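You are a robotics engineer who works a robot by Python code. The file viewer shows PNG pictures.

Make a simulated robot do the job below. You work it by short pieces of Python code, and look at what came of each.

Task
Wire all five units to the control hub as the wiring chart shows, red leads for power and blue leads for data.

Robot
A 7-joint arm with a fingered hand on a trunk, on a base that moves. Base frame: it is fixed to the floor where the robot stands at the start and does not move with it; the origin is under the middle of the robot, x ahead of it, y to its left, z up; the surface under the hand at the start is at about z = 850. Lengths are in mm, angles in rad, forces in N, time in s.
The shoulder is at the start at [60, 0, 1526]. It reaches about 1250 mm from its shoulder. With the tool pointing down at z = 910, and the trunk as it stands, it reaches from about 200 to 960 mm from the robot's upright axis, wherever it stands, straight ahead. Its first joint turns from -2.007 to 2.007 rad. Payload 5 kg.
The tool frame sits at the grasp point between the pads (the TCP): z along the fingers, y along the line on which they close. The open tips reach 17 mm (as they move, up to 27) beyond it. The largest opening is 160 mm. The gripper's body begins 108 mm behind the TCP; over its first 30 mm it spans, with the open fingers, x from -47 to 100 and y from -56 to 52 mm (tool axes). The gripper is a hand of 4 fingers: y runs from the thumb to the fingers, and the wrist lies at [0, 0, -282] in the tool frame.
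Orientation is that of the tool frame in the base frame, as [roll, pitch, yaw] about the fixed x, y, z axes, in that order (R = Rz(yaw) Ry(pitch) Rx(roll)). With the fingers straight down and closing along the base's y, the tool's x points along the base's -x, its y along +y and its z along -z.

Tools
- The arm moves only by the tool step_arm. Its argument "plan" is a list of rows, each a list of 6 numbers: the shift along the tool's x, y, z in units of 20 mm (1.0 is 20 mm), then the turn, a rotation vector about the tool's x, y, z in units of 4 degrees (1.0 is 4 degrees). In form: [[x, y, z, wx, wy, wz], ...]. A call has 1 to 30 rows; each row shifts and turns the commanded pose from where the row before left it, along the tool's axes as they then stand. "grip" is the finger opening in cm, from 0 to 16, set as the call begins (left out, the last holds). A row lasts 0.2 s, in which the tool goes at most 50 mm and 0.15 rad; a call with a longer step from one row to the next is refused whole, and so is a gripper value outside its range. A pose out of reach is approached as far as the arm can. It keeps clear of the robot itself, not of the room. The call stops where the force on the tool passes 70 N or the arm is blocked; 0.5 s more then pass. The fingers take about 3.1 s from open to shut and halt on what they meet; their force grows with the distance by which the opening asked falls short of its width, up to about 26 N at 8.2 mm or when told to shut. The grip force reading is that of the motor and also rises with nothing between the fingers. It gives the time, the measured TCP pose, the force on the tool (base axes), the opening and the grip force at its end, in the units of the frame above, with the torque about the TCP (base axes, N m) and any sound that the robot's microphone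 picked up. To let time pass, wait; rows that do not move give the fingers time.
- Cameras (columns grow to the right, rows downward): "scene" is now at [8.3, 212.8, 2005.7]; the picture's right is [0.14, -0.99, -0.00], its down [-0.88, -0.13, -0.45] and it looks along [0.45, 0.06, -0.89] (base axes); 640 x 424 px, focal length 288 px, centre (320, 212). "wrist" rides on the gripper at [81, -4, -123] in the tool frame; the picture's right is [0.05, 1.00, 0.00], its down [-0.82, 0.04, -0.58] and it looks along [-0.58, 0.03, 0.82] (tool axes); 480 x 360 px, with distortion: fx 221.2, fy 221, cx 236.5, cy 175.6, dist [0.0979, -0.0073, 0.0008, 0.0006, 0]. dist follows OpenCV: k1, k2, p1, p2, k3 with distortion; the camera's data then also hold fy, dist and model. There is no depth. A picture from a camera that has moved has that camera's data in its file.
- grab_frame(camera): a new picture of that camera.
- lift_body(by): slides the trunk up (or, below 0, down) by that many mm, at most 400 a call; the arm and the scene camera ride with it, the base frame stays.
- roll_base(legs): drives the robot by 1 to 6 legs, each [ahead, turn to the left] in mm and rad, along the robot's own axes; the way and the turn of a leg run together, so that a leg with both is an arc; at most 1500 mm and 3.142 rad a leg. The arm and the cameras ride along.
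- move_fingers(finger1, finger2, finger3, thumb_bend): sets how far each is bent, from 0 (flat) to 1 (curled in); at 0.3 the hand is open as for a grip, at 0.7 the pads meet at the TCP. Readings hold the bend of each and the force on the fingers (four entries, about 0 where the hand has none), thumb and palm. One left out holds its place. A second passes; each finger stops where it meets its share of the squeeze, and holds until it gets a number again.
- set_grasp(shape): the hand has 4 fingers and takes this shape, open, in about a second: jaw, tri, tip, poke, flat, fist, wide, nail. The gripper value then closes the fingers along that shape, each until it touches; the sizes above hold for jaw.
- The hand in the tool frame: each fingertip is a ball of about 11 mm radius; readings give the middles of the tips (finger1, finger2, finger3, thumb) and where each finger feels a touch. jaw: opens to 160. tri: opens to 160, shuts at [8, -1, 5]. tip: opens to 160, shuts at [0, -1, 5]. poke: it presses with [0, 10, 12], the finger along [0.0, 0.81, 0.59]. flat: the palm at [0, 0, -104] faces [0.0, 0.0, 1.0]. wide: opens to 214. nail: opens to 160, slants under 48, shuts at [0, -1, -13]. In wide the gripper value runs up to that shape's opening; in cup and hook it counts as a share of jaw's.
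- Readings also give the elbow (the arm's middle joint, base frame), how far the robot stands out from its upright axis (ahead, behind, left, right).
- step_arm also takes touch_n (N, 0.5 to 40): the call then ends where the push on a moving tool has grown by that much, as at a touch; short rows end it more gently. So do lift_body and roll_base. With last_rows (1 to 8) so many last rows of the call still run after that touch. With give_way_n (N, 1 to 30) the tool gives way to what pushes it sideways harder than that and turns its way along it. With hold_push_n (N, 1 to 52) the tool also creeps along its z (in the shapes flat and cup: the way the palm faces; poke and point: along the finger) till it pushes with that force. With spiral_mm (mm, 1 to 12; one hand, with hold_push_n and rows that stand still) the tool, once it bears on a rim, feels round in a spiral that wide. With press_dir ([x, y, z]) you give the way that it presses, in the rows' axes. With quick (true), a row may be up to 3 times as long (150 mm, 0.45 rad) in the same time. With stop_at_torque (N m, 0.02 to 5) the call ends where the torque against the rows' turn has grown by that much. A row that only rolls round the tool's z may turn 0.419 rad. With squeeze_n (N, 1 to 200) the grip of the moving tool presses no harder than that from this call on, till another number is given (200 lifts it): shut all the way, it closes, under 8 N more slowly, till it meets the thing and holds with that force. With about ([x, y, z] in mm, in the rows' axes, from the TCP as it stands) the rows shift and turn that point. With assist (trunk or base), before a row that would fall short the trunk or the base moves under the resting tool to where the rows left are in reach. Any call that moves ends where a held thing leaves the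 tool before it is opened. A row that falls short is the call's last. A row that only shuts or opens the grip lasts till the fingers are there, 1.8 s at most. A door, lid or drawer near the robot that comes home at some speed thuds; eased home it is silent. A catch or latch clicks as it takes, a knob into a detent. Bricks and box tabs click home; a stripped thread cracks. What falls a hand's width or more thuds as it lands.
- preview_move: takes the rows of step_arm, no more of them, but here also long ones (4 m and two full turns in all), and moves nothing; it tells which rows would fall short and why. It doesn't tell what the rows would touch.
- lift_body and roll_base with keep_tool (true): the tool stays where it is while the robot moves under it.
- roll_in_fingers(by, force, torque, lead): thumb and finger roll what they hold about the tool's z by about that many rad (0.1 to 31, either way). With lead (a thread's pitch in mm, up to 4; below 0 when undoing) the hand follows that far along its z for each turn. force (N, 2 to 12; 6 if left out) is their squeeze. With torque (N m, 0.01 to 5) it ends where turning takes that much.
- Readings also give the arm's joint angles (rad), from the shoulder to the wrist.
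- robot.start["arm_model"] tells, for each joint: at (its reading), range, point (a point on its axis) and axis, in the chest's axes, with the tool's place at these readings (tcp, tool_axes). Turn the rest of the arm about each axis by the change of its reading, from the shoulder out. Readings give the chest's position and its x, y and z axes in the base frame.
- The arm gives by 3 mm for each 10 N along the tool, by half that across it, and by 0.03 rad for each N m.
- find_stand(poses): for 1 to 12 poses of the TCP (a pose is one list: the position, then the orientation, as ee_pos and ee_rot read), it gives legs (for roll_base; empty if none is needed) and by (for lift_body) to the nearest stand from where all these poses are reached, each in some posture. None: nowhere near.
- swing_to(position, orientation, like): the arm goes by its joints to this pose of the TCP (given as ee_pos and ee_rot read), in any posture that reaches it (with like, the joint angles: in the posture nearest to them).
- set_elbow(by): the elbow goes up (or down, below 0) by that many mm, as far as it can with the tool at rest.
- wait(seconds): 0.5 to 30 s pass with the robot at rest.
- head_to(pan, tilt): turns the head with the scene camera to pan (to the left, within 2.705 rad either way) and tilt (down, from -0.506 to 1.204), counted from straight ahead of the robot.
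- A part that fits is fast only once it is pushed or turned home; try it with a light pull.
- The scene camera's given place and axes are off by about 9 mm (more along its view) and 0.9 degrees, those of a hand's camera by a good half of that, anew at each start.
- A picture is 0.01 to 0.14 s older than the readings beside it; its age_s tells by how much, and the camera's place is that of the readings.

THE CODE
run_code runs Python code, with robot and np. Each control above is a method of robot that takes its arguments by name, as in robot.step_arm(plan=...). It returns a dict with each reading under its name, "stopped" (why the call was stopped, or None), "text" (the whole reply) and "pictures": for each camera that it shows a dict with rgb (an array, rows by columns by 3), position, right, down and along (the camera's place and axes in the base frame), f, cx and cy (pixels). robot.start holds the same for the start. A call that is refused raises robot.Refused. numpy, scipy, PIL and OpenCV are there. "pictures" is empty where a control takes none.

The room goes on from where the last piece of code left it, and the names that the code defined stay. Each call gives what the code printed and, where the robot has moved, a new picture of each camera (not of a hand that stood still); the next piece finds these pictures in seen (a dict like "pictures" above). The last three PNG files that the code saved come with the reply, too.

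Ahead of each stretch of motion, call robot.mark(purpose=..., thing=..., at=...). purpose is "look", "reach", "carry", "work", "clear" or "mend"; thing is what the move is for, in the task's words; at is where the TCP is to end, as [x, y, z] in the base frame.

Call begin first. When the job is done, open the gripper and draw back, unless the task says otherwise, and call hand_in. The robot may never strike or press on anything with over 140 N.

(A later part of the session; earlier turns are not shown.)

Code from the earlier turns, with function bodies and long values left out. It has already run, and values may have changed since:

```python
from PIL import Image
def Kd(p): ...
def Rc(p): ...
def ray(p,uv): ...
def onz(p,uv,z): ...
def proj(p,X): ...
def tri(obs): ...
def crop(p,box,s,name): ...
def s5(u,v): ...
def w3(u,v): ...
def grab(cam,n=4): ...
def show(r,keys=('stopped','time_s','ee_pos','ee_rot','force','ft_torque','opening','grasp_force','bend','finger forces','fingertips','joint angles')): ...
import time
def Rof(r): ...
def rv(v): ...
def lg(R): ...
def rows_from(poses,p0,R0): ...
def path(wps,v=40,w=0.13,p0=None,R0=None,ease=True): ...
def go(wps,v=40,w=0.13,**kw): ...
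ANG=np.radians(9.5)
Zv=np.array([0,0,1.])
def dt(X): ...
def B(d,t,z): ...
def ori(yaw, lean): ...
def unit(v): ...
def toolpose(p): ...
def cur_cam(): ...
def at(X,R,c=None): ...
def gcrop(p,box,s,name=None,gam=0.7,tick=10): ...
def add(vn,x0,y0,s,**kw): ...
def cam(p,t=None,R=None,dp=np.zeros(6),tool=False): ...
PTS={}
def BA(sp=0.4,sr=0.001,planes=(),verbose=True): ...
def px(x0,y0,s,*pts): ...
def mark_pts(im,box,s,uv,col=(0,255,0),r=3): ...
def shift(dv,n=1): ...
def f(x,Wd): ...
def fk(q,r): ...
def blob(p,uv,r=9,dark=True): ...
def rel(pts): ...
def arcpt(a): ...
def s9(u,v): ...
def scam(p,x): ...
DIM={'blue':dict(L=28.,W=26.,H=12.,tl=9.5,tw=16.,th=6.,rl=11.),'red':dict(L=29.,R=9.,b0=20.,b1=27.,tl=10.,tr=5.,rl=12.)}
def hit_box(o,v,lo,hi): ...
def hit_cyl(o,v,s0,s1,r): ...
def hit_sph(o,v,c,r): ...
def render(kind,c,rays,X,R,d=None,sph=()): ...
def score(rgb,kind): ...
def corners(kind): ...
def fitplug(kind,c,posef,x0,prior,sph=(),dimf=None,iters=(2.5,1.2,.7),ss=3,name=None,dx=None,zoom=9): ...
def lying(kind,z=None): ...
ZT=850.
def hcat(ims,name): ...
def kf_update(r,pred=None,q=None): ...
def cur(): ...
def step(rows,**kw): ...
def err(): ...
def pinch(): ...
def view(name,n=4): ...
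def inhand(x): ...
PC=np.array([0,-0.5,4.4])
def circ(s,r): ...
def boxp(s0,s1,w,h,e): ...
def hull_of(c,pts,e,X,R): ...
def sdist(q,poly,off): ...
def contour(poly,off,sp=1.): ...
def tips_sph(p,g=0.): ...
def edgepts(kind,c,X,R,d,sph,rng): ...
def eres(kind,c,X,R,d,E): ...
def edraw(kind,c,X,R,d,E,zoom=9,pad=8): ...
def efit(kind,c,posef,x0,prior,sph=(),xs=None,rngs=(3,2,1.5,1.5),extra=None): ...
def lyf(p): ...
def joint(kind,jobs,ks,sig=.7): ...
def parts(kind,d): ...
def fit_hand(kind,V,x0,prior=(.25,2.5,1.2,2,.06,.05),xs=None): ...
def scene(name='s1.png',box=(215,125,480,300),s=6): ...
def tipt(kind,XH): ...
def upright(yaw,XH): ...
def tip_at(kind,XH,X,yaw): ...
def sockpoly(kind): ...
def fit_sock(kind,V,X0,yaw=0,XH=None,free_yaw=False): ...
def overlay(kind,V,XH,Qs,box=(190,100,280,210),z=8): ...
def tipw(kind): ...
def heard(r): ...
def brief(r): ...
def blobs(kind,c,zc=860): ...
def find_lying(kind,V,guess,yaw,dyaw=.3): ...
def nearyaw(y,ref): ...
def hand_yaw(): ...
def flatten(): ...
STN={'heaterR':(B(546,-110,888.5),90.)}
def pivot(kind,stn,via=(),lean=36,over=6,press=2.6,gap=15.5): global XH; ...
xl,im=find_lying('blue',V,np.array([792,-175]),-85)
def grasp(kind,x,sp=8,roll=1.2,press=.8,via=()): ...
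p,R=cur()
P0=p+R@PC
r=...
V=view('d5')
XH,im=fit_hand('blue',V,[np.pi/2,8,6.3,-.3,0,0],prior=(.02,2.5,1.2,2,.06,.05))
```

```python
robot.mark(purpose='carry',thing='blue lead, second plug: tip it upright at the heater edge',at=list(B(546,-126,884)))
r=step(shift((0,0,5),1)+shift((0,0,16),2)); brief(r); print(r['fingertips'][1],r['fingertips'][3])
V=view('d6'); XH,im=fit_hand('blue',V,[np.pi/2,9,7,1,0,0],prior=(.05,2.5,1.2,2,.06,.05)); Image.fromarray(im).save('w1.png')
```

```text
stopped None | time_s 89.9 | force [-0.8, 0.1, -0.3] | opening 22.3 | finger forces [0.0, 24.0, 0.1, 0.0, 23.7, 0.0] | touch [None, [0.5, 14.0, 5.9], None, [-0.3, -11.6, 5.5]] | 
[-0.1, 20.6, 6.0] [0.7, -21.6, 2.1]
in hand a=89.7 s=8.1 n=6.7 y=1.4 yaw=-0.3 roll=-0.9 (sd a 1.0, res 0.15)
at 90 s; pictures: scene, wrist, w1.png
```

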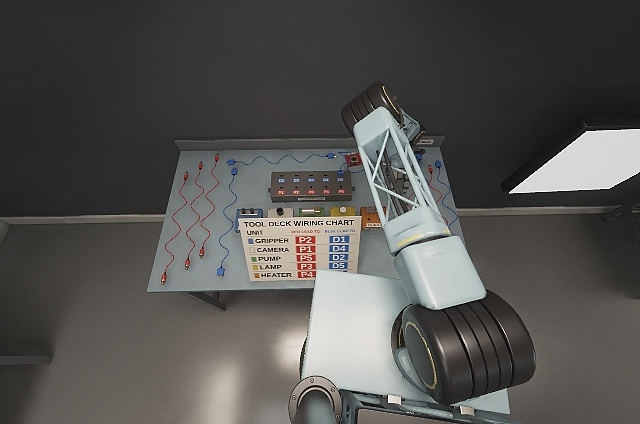

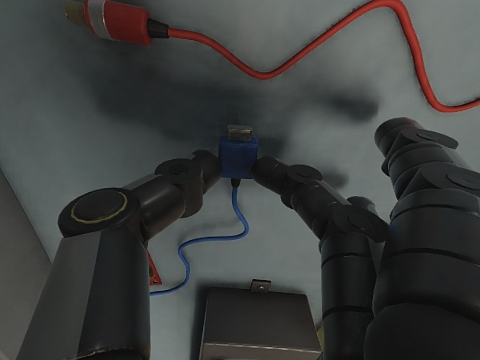

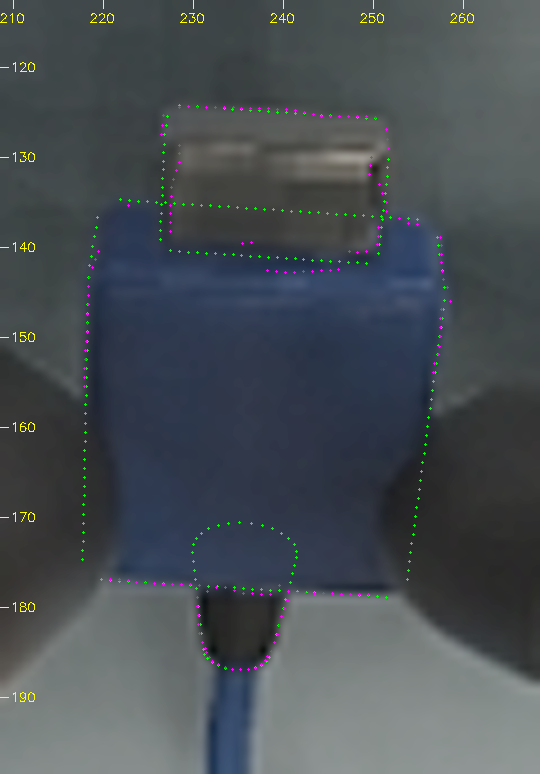

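```python
def pivot(kind,stn,via=(),lean=36,over=6,press=3.2,gap=15.5,sq=15):
    global XH
    E,yaw=STN[stn]; out=-rv(Zv*(ANG+np.radians(yaw)))[:,0]; R=ori(yaw,0)
    def P(g,z): return np.r_[(E+out*g)[:2],z]
    r=go(list(via)+[at(P(gap+2,E[2]+30),R),at(P(gap,E[2]+15),R)],v=32)
    if r['stopped']: return r
    p,R0=cur(); zs=[(gap,E[2]+10),(gap,E[2]+5),(gap,E[2]),(gap-.3,E[2]-4.5),(gap-1.2,E[2]-9)]
    r=step(rows_from([at(P(g,z),R) for g,z in zs],p,R0),touch_n=16,squeeze_n=sq); brief(r)
    if not r.get('touch'): return r
    V=view('pv'); XH,im1=fit_hand(kind,V,[.65,XH[1],XH[2]-1,XH[3],0,0],prior=(.3,2,1.2,2,.06,.05))
    Image.fromarray(im1).save('w1.png')
    if r['stopped']: return r
    r=flatten()
    a=np.degrees(XH[0]); lean=min(a-2,lean); ht=ZT+DIM[kind]['L']+DIM[kind]['tl']-XH[1]
    r=go([at(P(gap+7,ht+5),ori(yaw,lean*.7)),at(P(gap+9,ht+2.5),ori(yaw,lean))],v=15,w=.135)
    if r['stopped']: return r
    r=step(shift((0,0,-7),2),touch_n=3.5); p,R0=cur(); P0=p+R0@PC; print('stands at',dt(P0),'expected',ht)
    n=int(np.ceil((lean+over)/7.5)); r=step(rows_from([at(P0-[0,0,press],ori(yaw,l)) for l in np.linspace(lean,-over,n+1)],p,R0)); brief(r)
    if r['stopped']: return r
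    r=go([at(P0+[0,0,30],ori(yaw,0))],v=20)
    V=view('pw'); XH,im2=fit_hand(kind,V,[.1,XH[1]+1,XH[2],XH[3],0,0],prior=(.3,2,1.2,2,.06,.05)); hcat([im1,im2],'w1.png'); brief(r); return r
r=pivot('blue','heaterR',via=[at(B(680,-155,925),ori(92,0))])
```

```text
stopped stopped in row 5: the force on the tool changed by as much as was asked; the commanded pose now lies on the row's line, as far along as the tool got | time_s 94.2 | force [1.6, -4.0, 4.9] | opening 17.8 | finger forces [0.1, 10.3, 0.0, 0.0, 10.1, 0.0] | touch [None, [-5.1, 9.3, 12.3], None, [-6.3, -16.4, 14.3]] | 
in hand a=51.0 s=13.6 n=3.9 y=1.0 yaw=-1.8 roll=0.1 (sd a 1.5, res 0.23)
at 94 s; pictures: scene, wrist, w1.png
```

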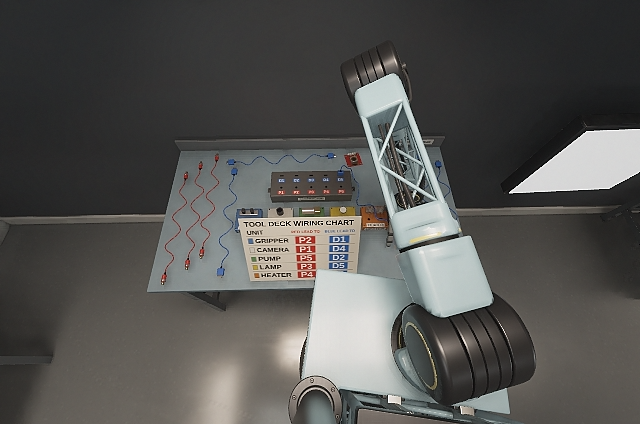

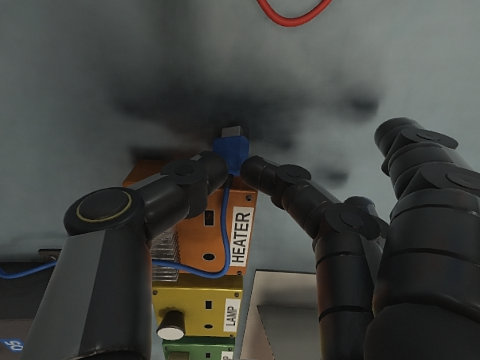

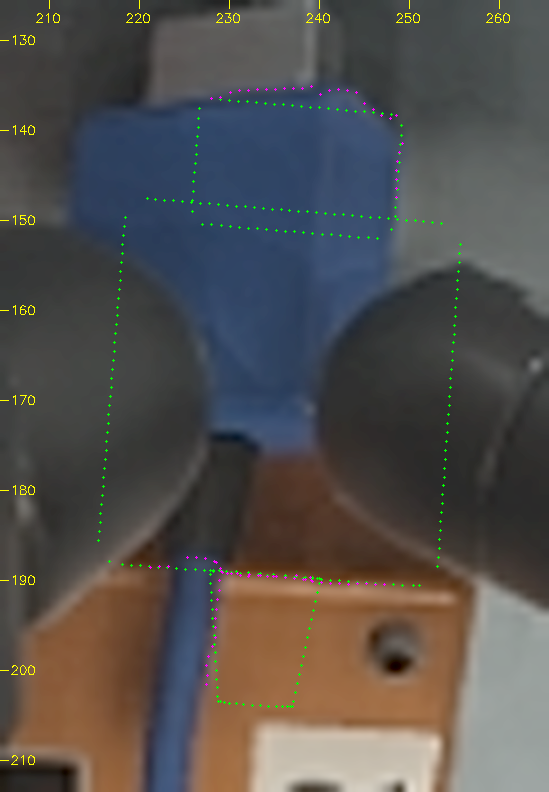

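```python
robot.mark(purpose='mend',thing='blue lead, second plug: lay it flat',at=list(B(740,-165,872)))
R=ori(90,0)
r=go([at(B(548,-140,890),R),at(B(600,-155,897),R),at(B(735,-150,893),R)],v=25); brief(r)
if not r['stopped']:
    r=go([at(B(740,-158,880),ori(90,-8)),at(B(740,-160,869),ori(90,-12))],v=8); brief(r)
V=view('d7'); gcrop(V,(170,90,300,220),7,'w1.png');
```

```text
STOPPED stopped in row 5: the held thing left the tool; the commanded pose is now the measured one
stopped stopped in row 5: the held thing left the tool; the commanded pose is now the measured one | time_s 95.4 | force [-0.2, -0.7, 0.2] | opening 4.4 | finger forces [0.1, 0.0, 0.1, 0.0, 0.0, 0.0] |
at 95 s; pictures: scene, wrist, w1.png
```

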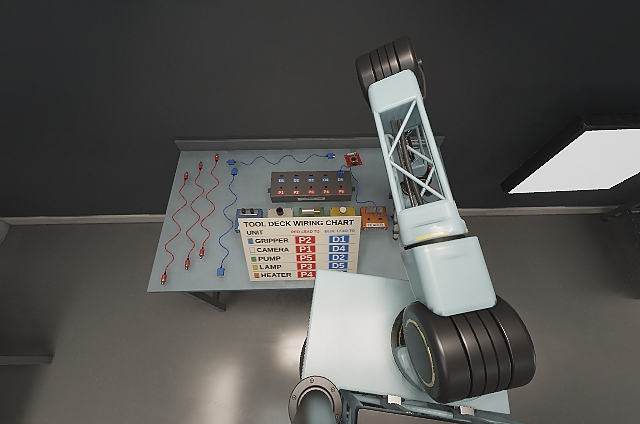

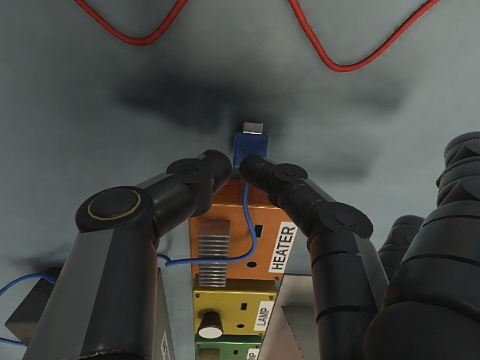

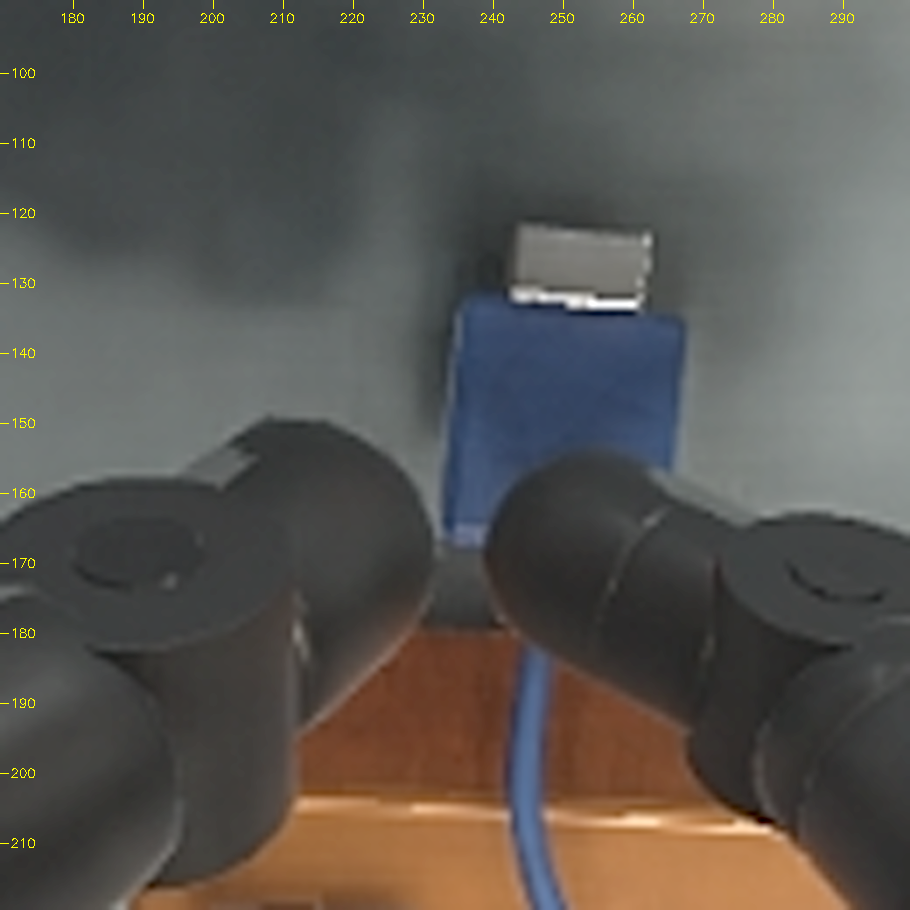

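```python
r=step([[0]*6],grip=4.2); V=view('d8'); c=cam(V)
def leaning(x):
    R=rv(Zv*(ANG+x[2]))@rv(np.array([0,x[3],0]))@rv(np.array([x[4],0,0])); d=DIM['blue']
    return B(x[0],x[1],ZT+x[5])-R@np.array([d['L']+d['tl'],0,-3]),R
sphw=[(V['tp']+V['tR']@q,rr) for q,rr in tips_sph(V,1)]
t0=dt(onz(c,(253,122),856)); print(t0,pinch())
x,sd,rms,im=fitplug('blue',c,leaning,[t0[0],t0[1]+3,-np.pi/2,.6,0,0],[8,8,.3,.4,.2,.6],sph=sphw,name='',dx=[.3,.3,.015,.02,.02,.2]); print(x,rms)
x,sd,m,im=efit('blue',c,leaning,x,[3,3,.1,.3,.15,.5],sphw); print(x,np.degrees(x[2:5]),sd,m); Image.fromarray(im).save('w1.png')
Xp,Rp=leaning(x); print('rear',dt(Xp),'pinch',dt(Xp+Rp@[8,0,1]))
```

```text
[ 576.56 -170.03  856.  ] [ 590.89 -151.08  896.01]
[ 575.93 -168.03   -1.62    0.37    0.03    0.24] 0.07176606058511988
[ 575.7  -166.98   -1.63    0.54   -0.04    0.03] [-93.67  30.8   -2.07] [0.19 0.29 0.01 0.02 0.03 0.42] 0.15966793748139158
rear [ 577.72 -137.23  871.29] pinch [ 577.28 -144.6   868.05]
at 97 s; pictures: scene, wrist, w1.png
```

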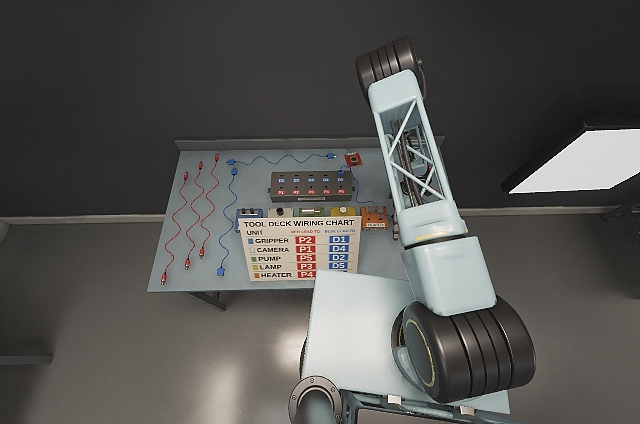

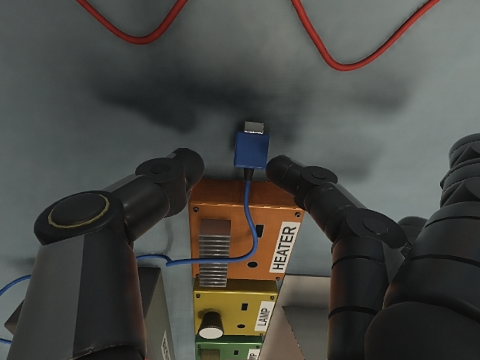

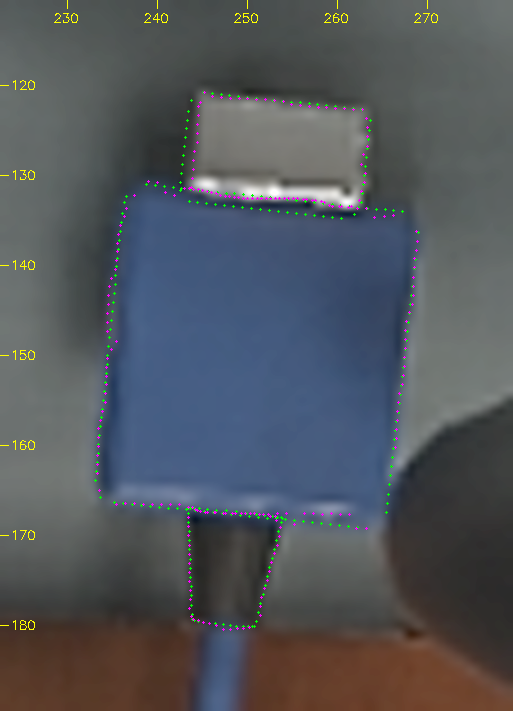

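```python
R=ori(86.5,0); Pg=Xp+Rp@[9.5,0,0.3]; print(dt(Pg))
r=go([at(Pg+[0,0,16],R),at(Pg,R)],v=15)
def close(sq=200):
    r=step([[0]*6],grip=0,squeeze_n=sq)
    for i in range(4):
        if min(r['finger forces'][1],r['finger forces'][4])>4: break
        r=step([[0]*6]*2)
    brief(r); return r
r=close()
V=view('d9'); XH,im=fit_hand('blue',V,[1.03,9.5,1,-.3,0,0],prior=(.2,2.5,2.5,2,.08,.08))
CH=B(527.2,-109.8,888.8)
robot.mark(purpose='work',thing='blue plug: swivel it upright on the heater corner',at=list(B(522,-115,888)))
def diag(yaw): return -rv(Zv*(ANG+np.radians(yaw)))[:,0]
r=go([at(Pg+B(-3,-4,25),R),at(B(540,-135,915),ori(62,0)),at(CH+diag(44.2)*8+[0,0,16],ori(44.2,0))],v=25); brief(r)
V=view('d10'); XH,im2=fit_hand('blue',V,XH,prior=(.2,2.5,2.5,2,.08,.08))
im3=gcrop(V,(150,110,330,290),5); mark_pts(im3,(150,110),5,proj(cam(V),[CH+B(k,0,0) for k in range(0,101,10)]+[CH+B(.014*k,k,0) for k in range(0,101,10)]+[PTS['hD'],PTS['hP']])); hcat([im2,im3],'w1.png')
```

```text
[ 577.19 -145.52  866.68]
stopped None | time_s 99.2 | force [0.9, 0.8, 0.3] | mean force [0.04, 0.11, -0.19] | opening 22.2 | finger forces [0.1, 20.3, 0.0, 0.0, 20.4, 0.0] | touch [None, [0.1, 14.6, 6.2], None, [-0.4, -11.1, 4.8]] | 
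in hand a=63.7 s=9.8 n=-0.5 y=1.0 yaw=-0.4 roll=1.0 (sd a 1.2, res 0.22)
stopped None | time_s 101.2 | force [-0.3, -0.6, -0.2] | opening 22.0 | finger forces [0.0, 23.9, 0.0, 0.0, 24.0, 0.1] | touch [None, [0.0, 14.7, 5.7], None, [0.1, -12.6, 3.3]] | 
in hand a=62.7 s=9.7 n=-2.3 y=1.1 yaw=-0.2 roll=1.3 (sd a 1.1, res 0.21)
at 102 s; pictures: scene, wrist, w1.png
```

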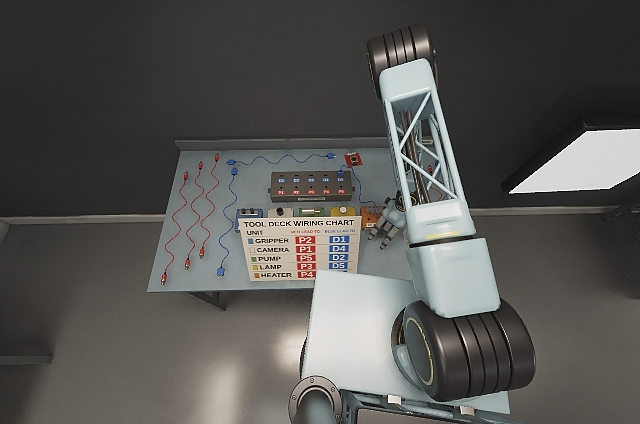

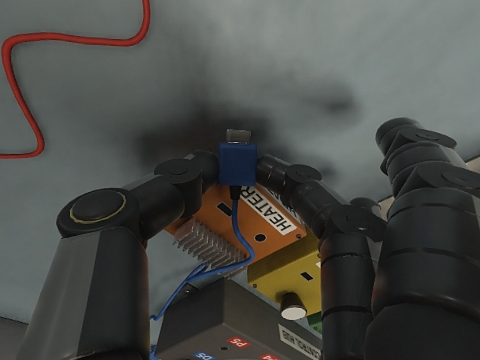

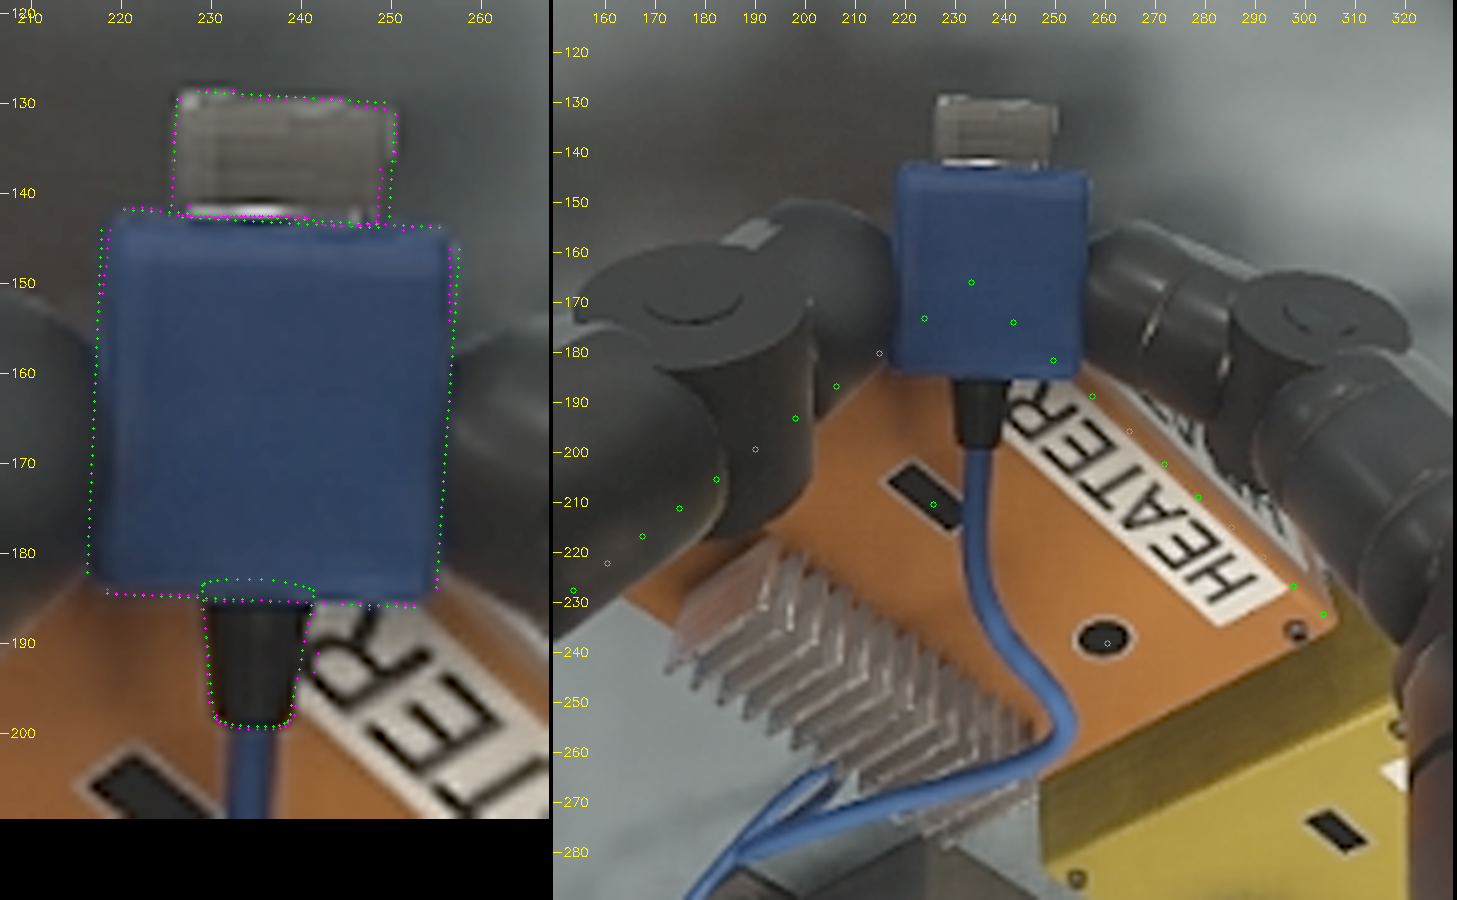

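```python
c=cam(V); o1=onz(c,(224.7,209.3),888.9)-PTS['hD']; o2=onz(c,blob(V,(259.7,237.3),8),888.9)-PTS['hP']; print(dt(o1),dt(o2))
Cl=CH+np.r_[((o1+o2)/2)[:2],0]*.8
def cpt(C,yaw,a,l,h):
    a=np.radians(a); o=diag(yaw); return C+l*(o*np.sin(a)-Zv*np.cos(a))+h*(o*np.cos(a)+Zv*np.sin(a))
R=ori(44.2,0); PCk=np.array([0,1.,4.4])
seq=[(63,6.5,10),(63,6.5,5.5),(58,6.5,3.2),(48,6.5,2.6),(38,6.5,2.3),(28,6.5,2.1),(18,6.5,1.9),(8,6.5,1.7),(0,6.5,1.5)]
p,R0=cur(); r=step(rows_from([at(cpt(Cl,44.2,*s),R,PCk) for s in seq],p,R0)+[[0]*6]*2,touch_n=25,squeeze_n=9); brief(r); print(pinch())
V=view('d11'); XH,im=fit_hand('blue',V,[.05,9.7,-2,1,0,0],prior=(.3,2.5,2.5,2,.08,.08)); hcat([im,gcrop(V,(190,120,280,210),9)],'w1.png')
```

```text
[-0.38 -1.66  0.22] [-0.59 -1.92  0.22]
stopped None | time_s 104.2 | force [-2.1, -2.9, 1.9] | mean force [-2.49, -2.99, 1.9] | opening 22.3 | finger forces [0.1, 8.0, 0.0, 0.0, 7.9, 0.1] | touch [None, [-0.3, 13.0, 4.1], None, [0.5, -12.5, 4.5]] | 
[ 526.58 -114.21  882.47]
in hand a=12.0 s=10.3 n=-2.9 y=1.2 yaw=-1.0 roll=-1.7 (sd a 0.9, res 0.18)
at 104 s; pictures: scene, wrist, w1.png
```

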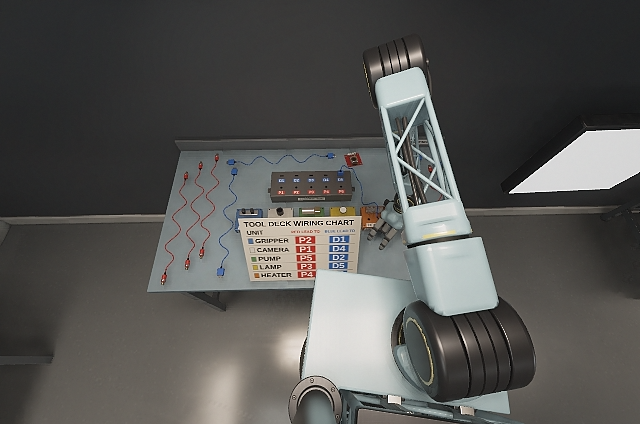

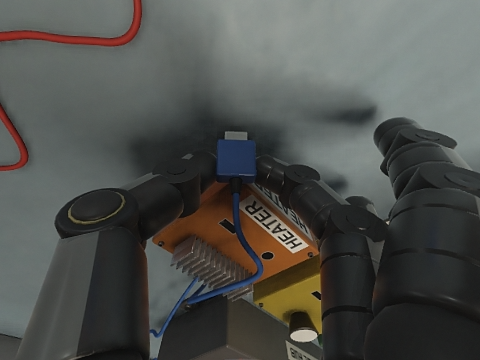

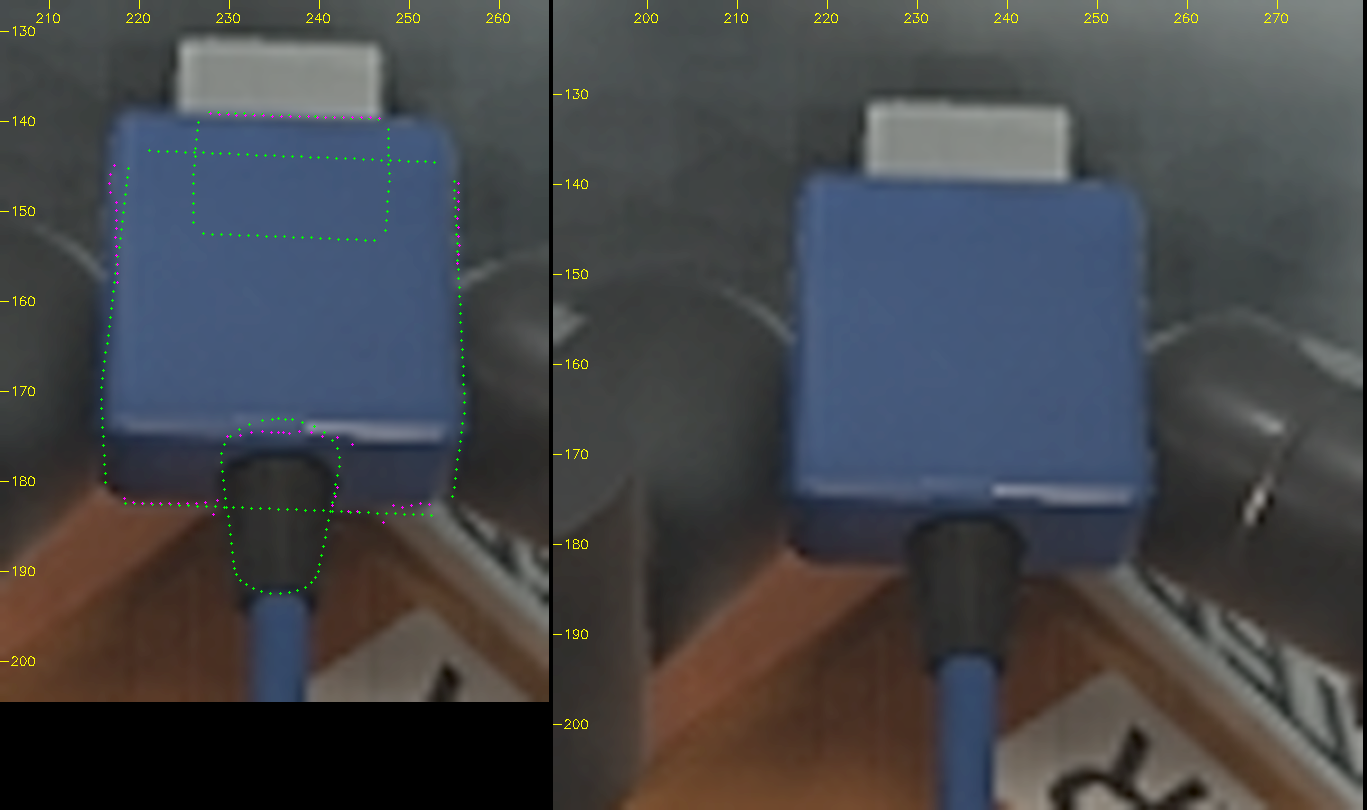

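```python
_fit_hand=fit_hand
def fit_hand(kind,V,x0,prior=(.3,2,1.5,1.5,.05,.05),search=True,quiet=False):
    ct=cam(V,tool=True); x0=np.array(x0,float); xs=x0.copy(); sph=tips_sph(V,1)
    if search:
        # coarse search on colour outline
        sc=score(V['rgb'],kind); u0,u1,v0,v1=205,268,112,208; uu,vv=np.meshgrid(np.arange(u0,u1),np.arange(v0,v1)); rays=ray(ct,np.c_[uu.ravel(),vv.ravel()])
        o=sc[v0:v1,u0:u1]; hi=np.median(sc[160:174,230:238]); ob=np.clip((o-.25*hi)/(.5*hi),0,1).ravel(); best=None
        for da in np.linspace(-2,2,17)*prior[0]:
            for ds in(-2,-1,0,1,2):
                for dn in(-2,0,2):
                    x=x0+[da,ds*prior[1]*.7,dn*prior[2]*.6,0,0,0]; l=render(kind,ct,rays,*inhand(x),None,sph); e=(np.abs((l==1)-ob)*(l!=6)*(l!=2)).sum()+6*(((x-x0)/prior)**2).sum()
                    if best is None or e<best[0]: best=(e,x)
        xs=best[1]
    x,sd,m,im=efit(kind,ct,inhand,x0,prior,sph,xs=xs)
    if not quiet: print('in hand a=%.1f s=%.1f n=%.1f y=%.1f yaw=%.1f roll=%.1f (sd a %.1f, res %.2f)'%(np.degrees(x[0]),x[1],x[2],x[3],np.degrees(x[4]),np.degrees(x[5]),np.degrees(sd[0]),m))
    return x,im
t0=time.time(); XH,im=fit_hand('blue',V,[.3,9.7,-2,1,0,0]); print(time.time()-t0)
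r=step(rel([-diag(44.2)*1.5,-diag(44.2)*3])+[[0]*6]*2,touch_n=12); brief(r); print(pinch())
V=view('d12'); XH,im2=fit_hand('blue',V,XH-[.25,0,0,0,0,0]); hcat([im,im2],'w1.png')
```

```text
in hand a=29.4 s=9.0 n=-3.6 y=0.9 yaw=2.3 roll=0.8 (sd a 0.9, res 0.16)
1.3796451091766357
stopped None | time_s 105.5 | force [-3.7, -1.1, -0.1] | mean force [-2.41, -0.4, -0.12] | opening 14.5 | finger forces [0.0, 3.9, 0.0, 0.1, 2.1, 0.0] | touch [None, [-6.3, 6.9, 4.4], None, [-7.9, -7.2, 2.8]] | 
[ 528.38 -111.53  882.08]
in hand a=-26.3 s=9.2 n=-2.4 y=0.7 yaw=2.2 roll=0.3 (sd a 2.4, res 0.13)
at 106 s; pictures: scene, wrist, w1.png
```

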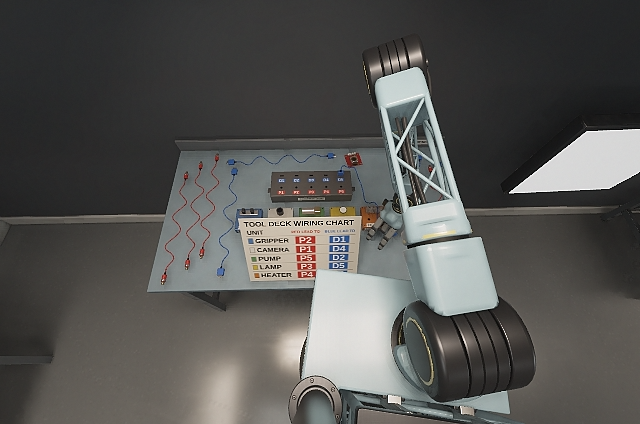

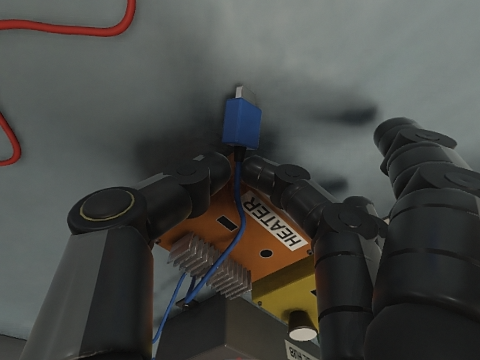

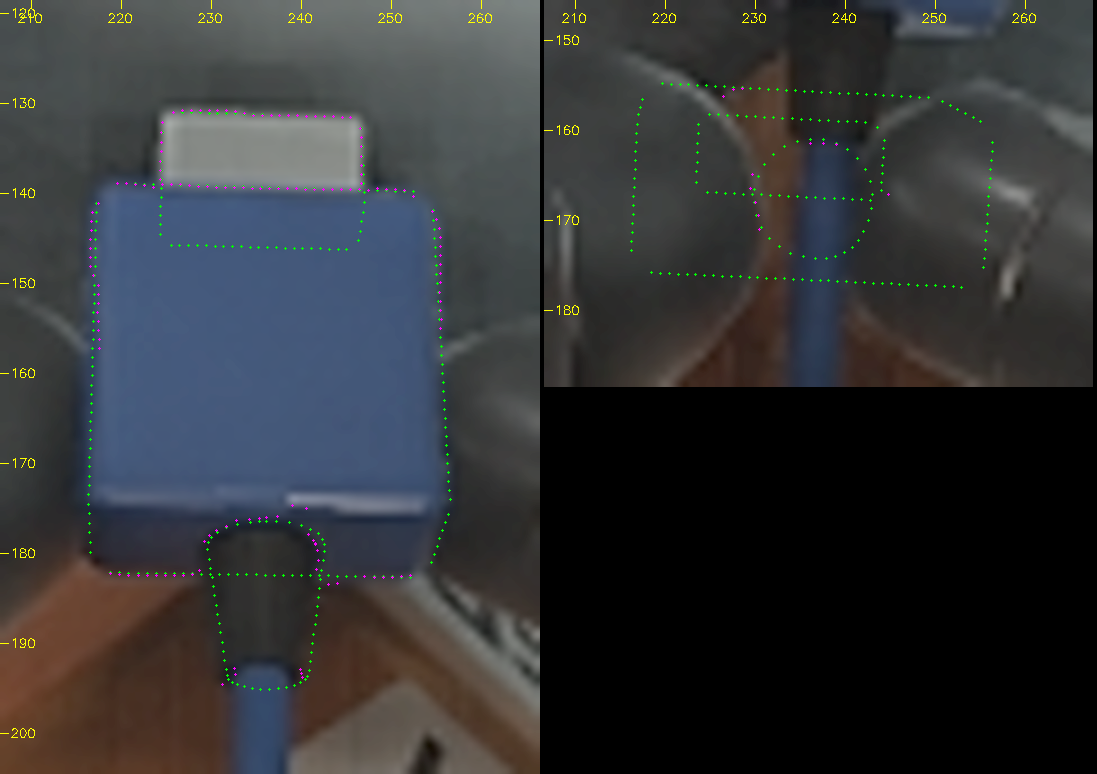

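```python
robot.mark(purpose='mend',thing='blue lead, second plug: grip anew',at=list(B(510,-128,905)))
R=ori(44.2,0)
r=step([[0]*6],grip=3.0,squeeze_n=200)
r=go([at(CH+diag(44.2)*12+[0,0,4],R),at(CH+diag(44.2)*22+[0,0,18],R)],v=15,grip=4.2); brief(r)
V=view('d13'); gcrop(V,(170,80,310,230),7,'w1.png');
```

```text
stopped None | time_s 107.9 | force [0.0, -0.3, 1.0] | opening 41.7 | finger forces [0.1, 0.1, 0.0, 0.0, 0.1, 0.0] |
at 108 s; pictures: scene, wrist, w1.png
```

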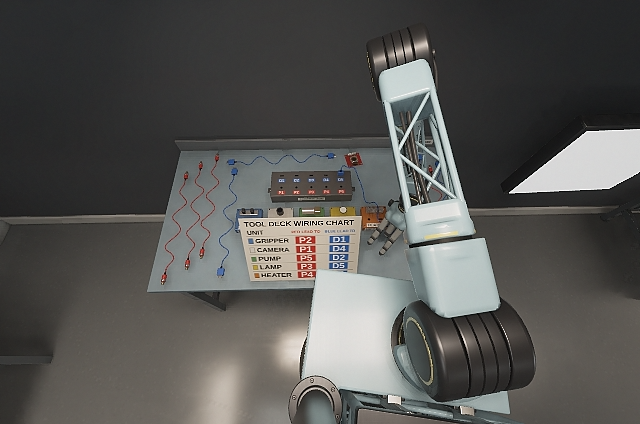

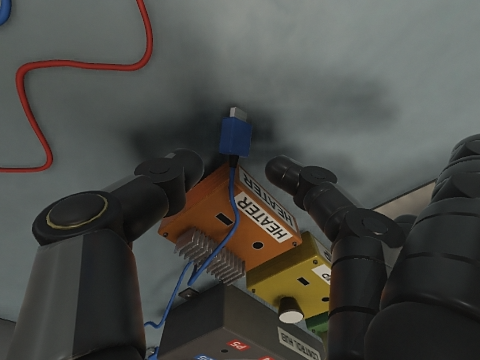

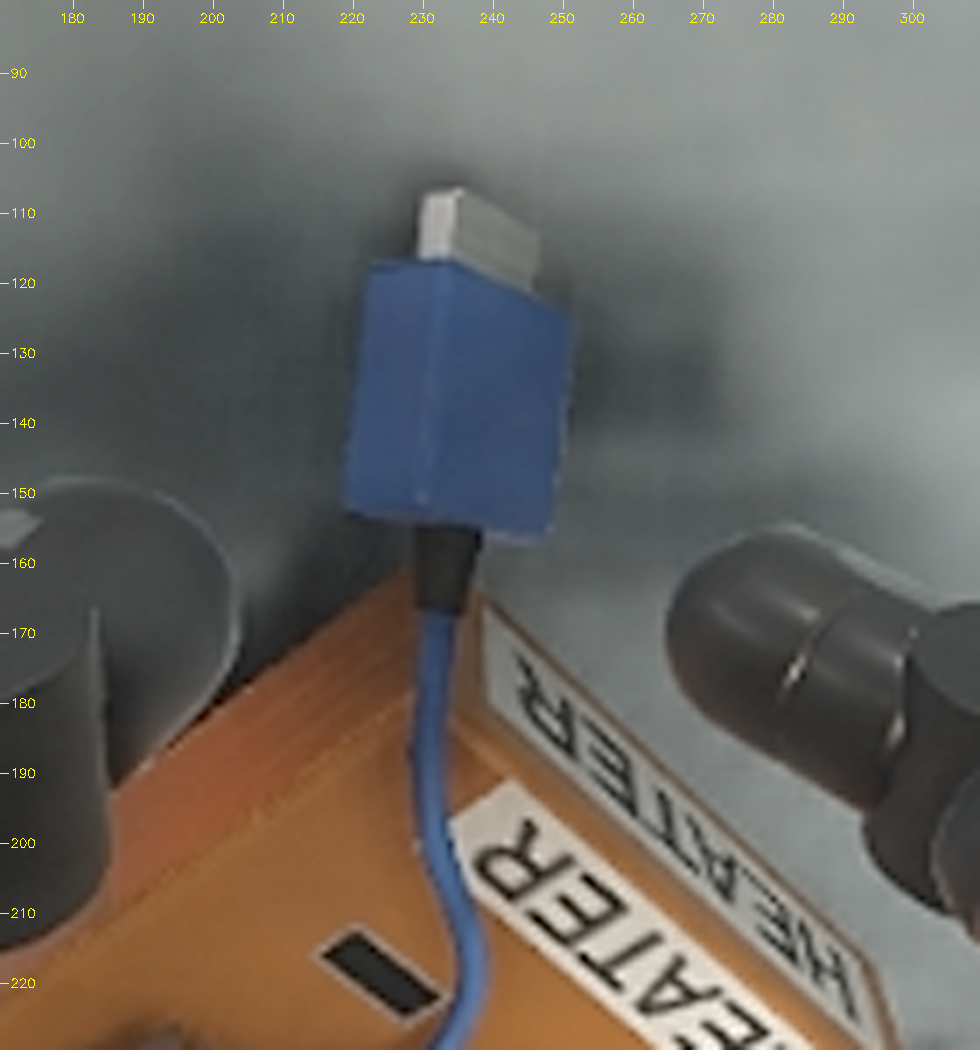

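```python
c=cam(V); sphw=[(V['tp']+V['tR']@q,rr) for q,rr in tips_sph(V,1)]
def leaning(x,kind='blue'):
    R=rv(Zv*(ANG+x[2]))@rv(np.array([0,x[3],0]))@rv(np.array([x[4],0,0])); d=DIM[kind]
    P=parts(kind,d); low=min((P[k][0]@R.T)[:,2].min()-P[k][1] for k in(1,3))
    return B(x[0],x[1],ZT+x[5]-low),R
t0=dt(onz(c,(233.5,153),876)); print(t0,pinch())
for ro in(.8,-.8):
    x,sd,rms,im=fitplug('blue',c,leaning,[t0[0],t0[1],np.radians(-136),.65,ro,0],[8,8,.3,.4,.4,.5],sph=sphw,name='',dx=[.3,.3,.015,.02,.02,.2]); print(x,rms)
    x,sd,m,im=efit('blue',c,leaning,x,[3,3,.1,.3,.2,.5],sphw); print(x,np.degrees(x[2:5]),sd,m)
    if ro>0: xa,ima=x,im
hcat([ima,im],'w1.png'); xb=x
for x in(xa,xb):
    Xp,Rp=leaning(x); print('rear',dt(Xp),'axis',dt(Rp[:,0]),'w',dt(Rp[:,1]),'n',dt(Rp[:,2]))
```

```text
[ 514.23 -121.48  876.  ] [ 511.23 -124.49  906.91]
[ 515.81 -120.15   -2.46    0.55    0.81   -0.26] 0.04769021090714883
[ 515.42 -120.01   -2.45    0.56    0.85   -0.3 ] [-140.48   32.09   48.87] [0.22 0.24 0.01 0.02 0.02 0.43] 0.14965976639134787
[ 516.48 -120.4    -2.45    0.43   -0.92   -0.37] 0.14115497241029934
[ 515.75 -120.02   -2.43    0.49   -0.95   -0.06] [-139.36   28.36  -54.17] [0.23 0.26 0.01 0.02 0.02 0.47] 0.2114158177708897
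rear [ 515.42 -120.01  875.47] axis [-0.65 -0.54 -0.53] w [ 0.11 -0.76  0.64] n [-0.75  0.36  0.56]
rear [ 515.75 -120.02  874.61] axis [-0.67 -0.57 -0.48] w [ 0.67 -0.19 -0.71] n [ 0.32 -0.8   0.52]
at 108 s; pictures: w1.png
```

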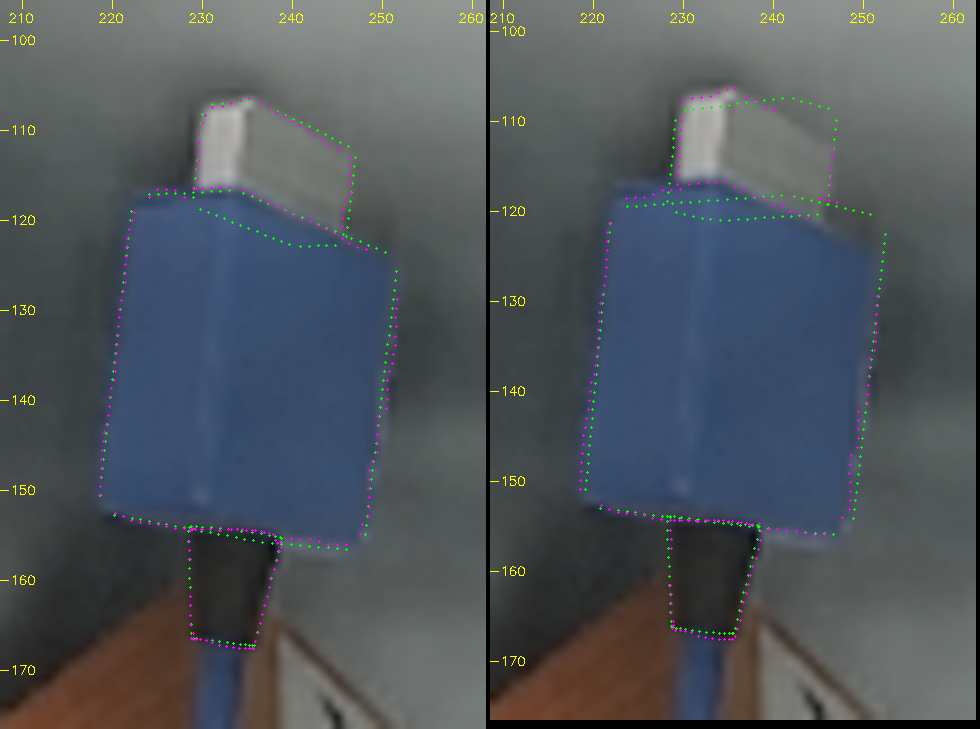

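```python
def inhand(x):
    a=x[0]; es=np.array([np.sin(a),0,np.cos(a)]); en=np.array([np.cos(a),0,-np.sin(a)]); R=np.stack([es,np.cross(en,es),en],1)@rv(np.array([0,0,x[4]]))
    return np.array([0,x[3],4.4])-R@np.array([x[1],0,x[2]]),R@rv(np.array([x[5],0,0]))
Xp,Rp=leaning(xa); es=Rp[:,0]; Rv=ori(np.degrees(xa[2])+180,0)
R=max([rv(es*np.radians(s*17))@Rv for s in(1,-1)],key=lambda Q:abs(Q[:,1]@Rp[:,2]))
Pg=Xp+es*8.5+[0,0,2]; print(dt(Pg),dt(R[:,1]),dt(R[:,2]),np.degrees(np.arccos(abs(R[:,1]@Rp[:,2]))))
r=go([at(Pg-R[:,2]*20,R),at(Pg-R[:,2]*3,R)],v=15,grip=3.8)
r=step(shift(R[:,2]*3,1),touch_n=4); brief(r)
r=close()
V=view('d14'); gcrop(V,(190,110,280,210),9,'w1.png');
```

```text
[ 509.86 -124.59  872.96] [-0.73  0.64  0.25] [-0.17  0.18 -0.97] 24.130287520134377
stopped None | time_s 110.1 | force [0.4, -0.1, 0.0] | opening 38.2 | finger forces [0.0, 0.1, 0.0, 0.0, 0.1, 0.0] | 
stopped None | time_s 111.6 | force [-0.7, 1.0, 1.1] | mean force [0.08, -0.17, 0.03] | opening 9.6 | finger forces [0.1, 8.3, 0.1, 0.1, 8.3, 0.1] | touch [None, [-1.4, 5.7, 7.4], None, [0.7, -8.3, 2.6]] |
at 112 s; pictures: scene, wrist, w1.png
```

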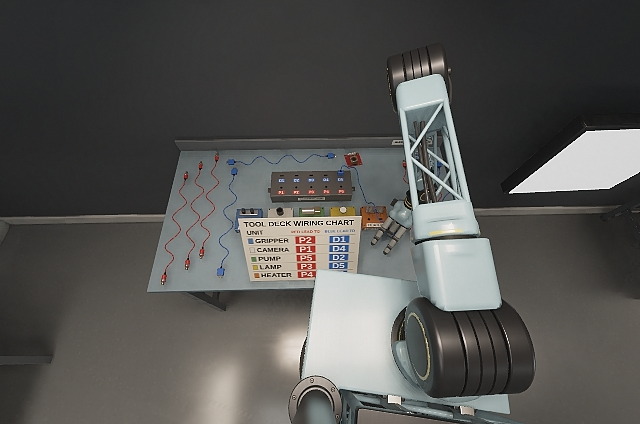

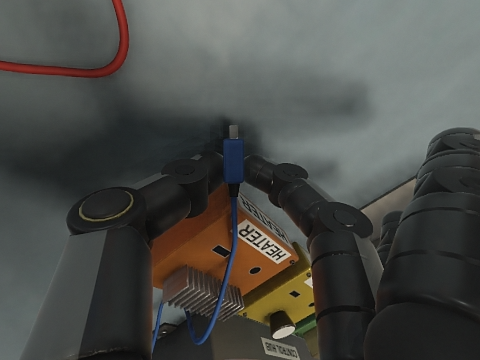

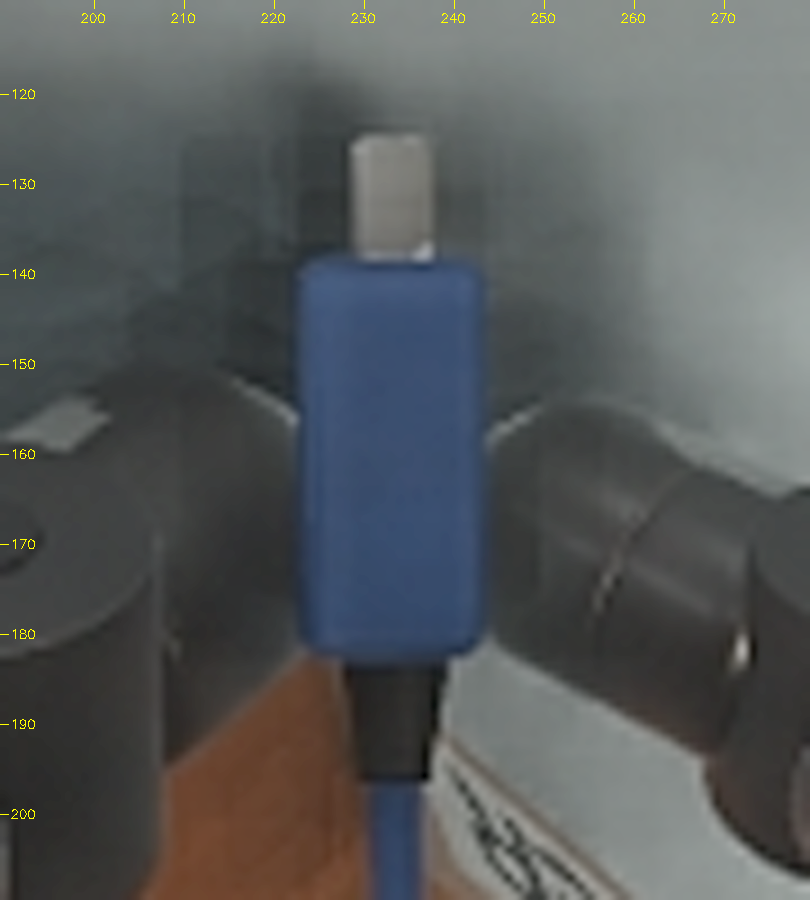

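```python
robot.mark(purpose='work',thing='blue plug: swivel it upright on the heater corner',at=list(B(518,-119,888)))
R=ori(44.2,0)
r=go([at(Pg+[0,0,20],ori(42,0)),at(CH+diag(44.2)*14+[0,0,19],R)],v=15); brief(r); print(r['fingertips'][1],r['fingertips'][3])
V=view('d15'); XH,im=fit_hand('blue',V,[1.03,8.5,1.5,-1,0,np.pi/2],prior=(.2,2,2,1.5,.08,.15)); Image.fromarray(im).save('w1.png')
```

```text
stopped None | time_s 113.5 | force [-0.2, 0.1, 0.5] | opening 9.7 | finger forces [0.0, 23.1, 0.0, 0.0, 23.0, 0.0] | touch [None, [0.3, 5.6, 6.2], None, [0.9, -6.8, 2.2]] | 
[0.4, 12.7, 6.8] [0.2, -15.9, 3.1]
in hand a=59.0 s=8.0 n=-2.5 y=-0.3 yaw=2.7 roll=88.1 (sd a 1.0, res 0.16)
at 113 s; pictures: scene, wrist, w1.png
```

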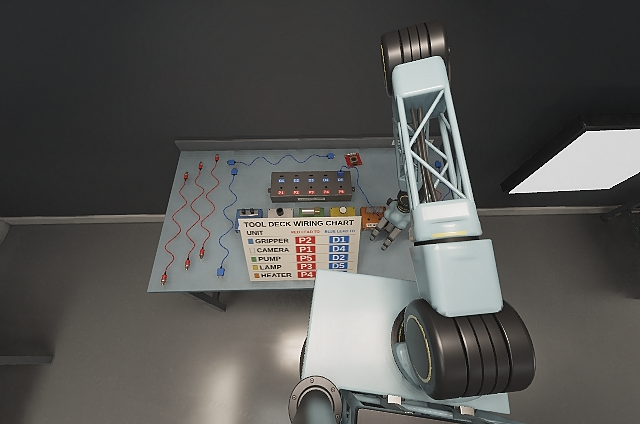

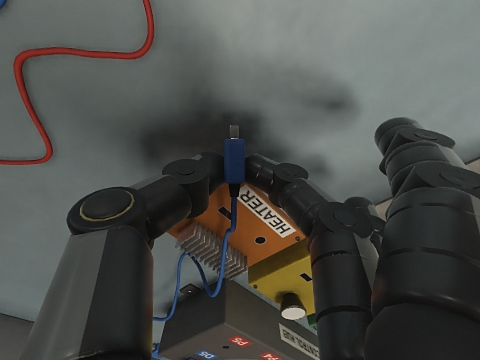

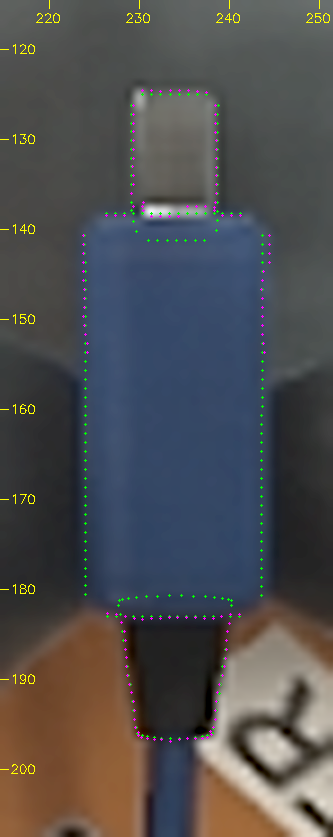

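```python
PCk=np.array([0,-.3,4.4]); Cl=CH+diag(44.2)*.5
def corner_seq(C,yaw,seq,lean=0,**kw):
    R=ori(yaw,lean); p,R0=cur(); return step(rows_from([at(cpt(C,yaw,*s),R,np.array([0,XH[3],4.4])) for s in seq],p,R0)+[[0]*6]*2,**kw)
def cstate(C,yaw):
    p,R=cur(); P=p+R@PC-C; o=P@diag(yaw); a=XH[0]; print('P from corner out %.1f up %.1f; l=%.1f h=%.1f'%(o,P[2],o*np.sin(a)-P[2]*np.cos(a),o*np.cos(a)+P[2]*np.sin(a)))
r=corner_seq(Cl,44.2,[(59,5.5,15),(59,5.5,10.5),(54,5.5,8.3),(44,5.5,7.5),(34,5.5,6.8)],touch_n=20,squeeze_n=9); brief(r)
V=view('d16'); XH,im=fit_hand('blue',V,[.7,8,-4,-.3,0.04,np.pi/2],prior=(.25,2,2.5,1.5,.08,.15)); Image.fromarray(im).save('w1.png'); cstate(Cl,44.2)
```

```text
stopped None | time_s 115.3 | force [-2.6, -2.6, 5.3] | mean force [-2.45, -2.41, 4.82] | opening 9.7 | finger forces [0.1, 9.2, 0.0, 0.1, 8.8, 0.0] | touch [None, [0.4, 5.7, 5.1], None, [0.7, -8.1, 3.9]] | 
in hand a=53.0 s=7.6 n=-3.0 y=-1.1 yaw=2.5 roll=89.9 (sd a 0.9, res 0.12)
P from corner out 9.2 up -0.1; l=7.4 h=5.5
at 115 s; pictures: scene, wrist, w1.png
```

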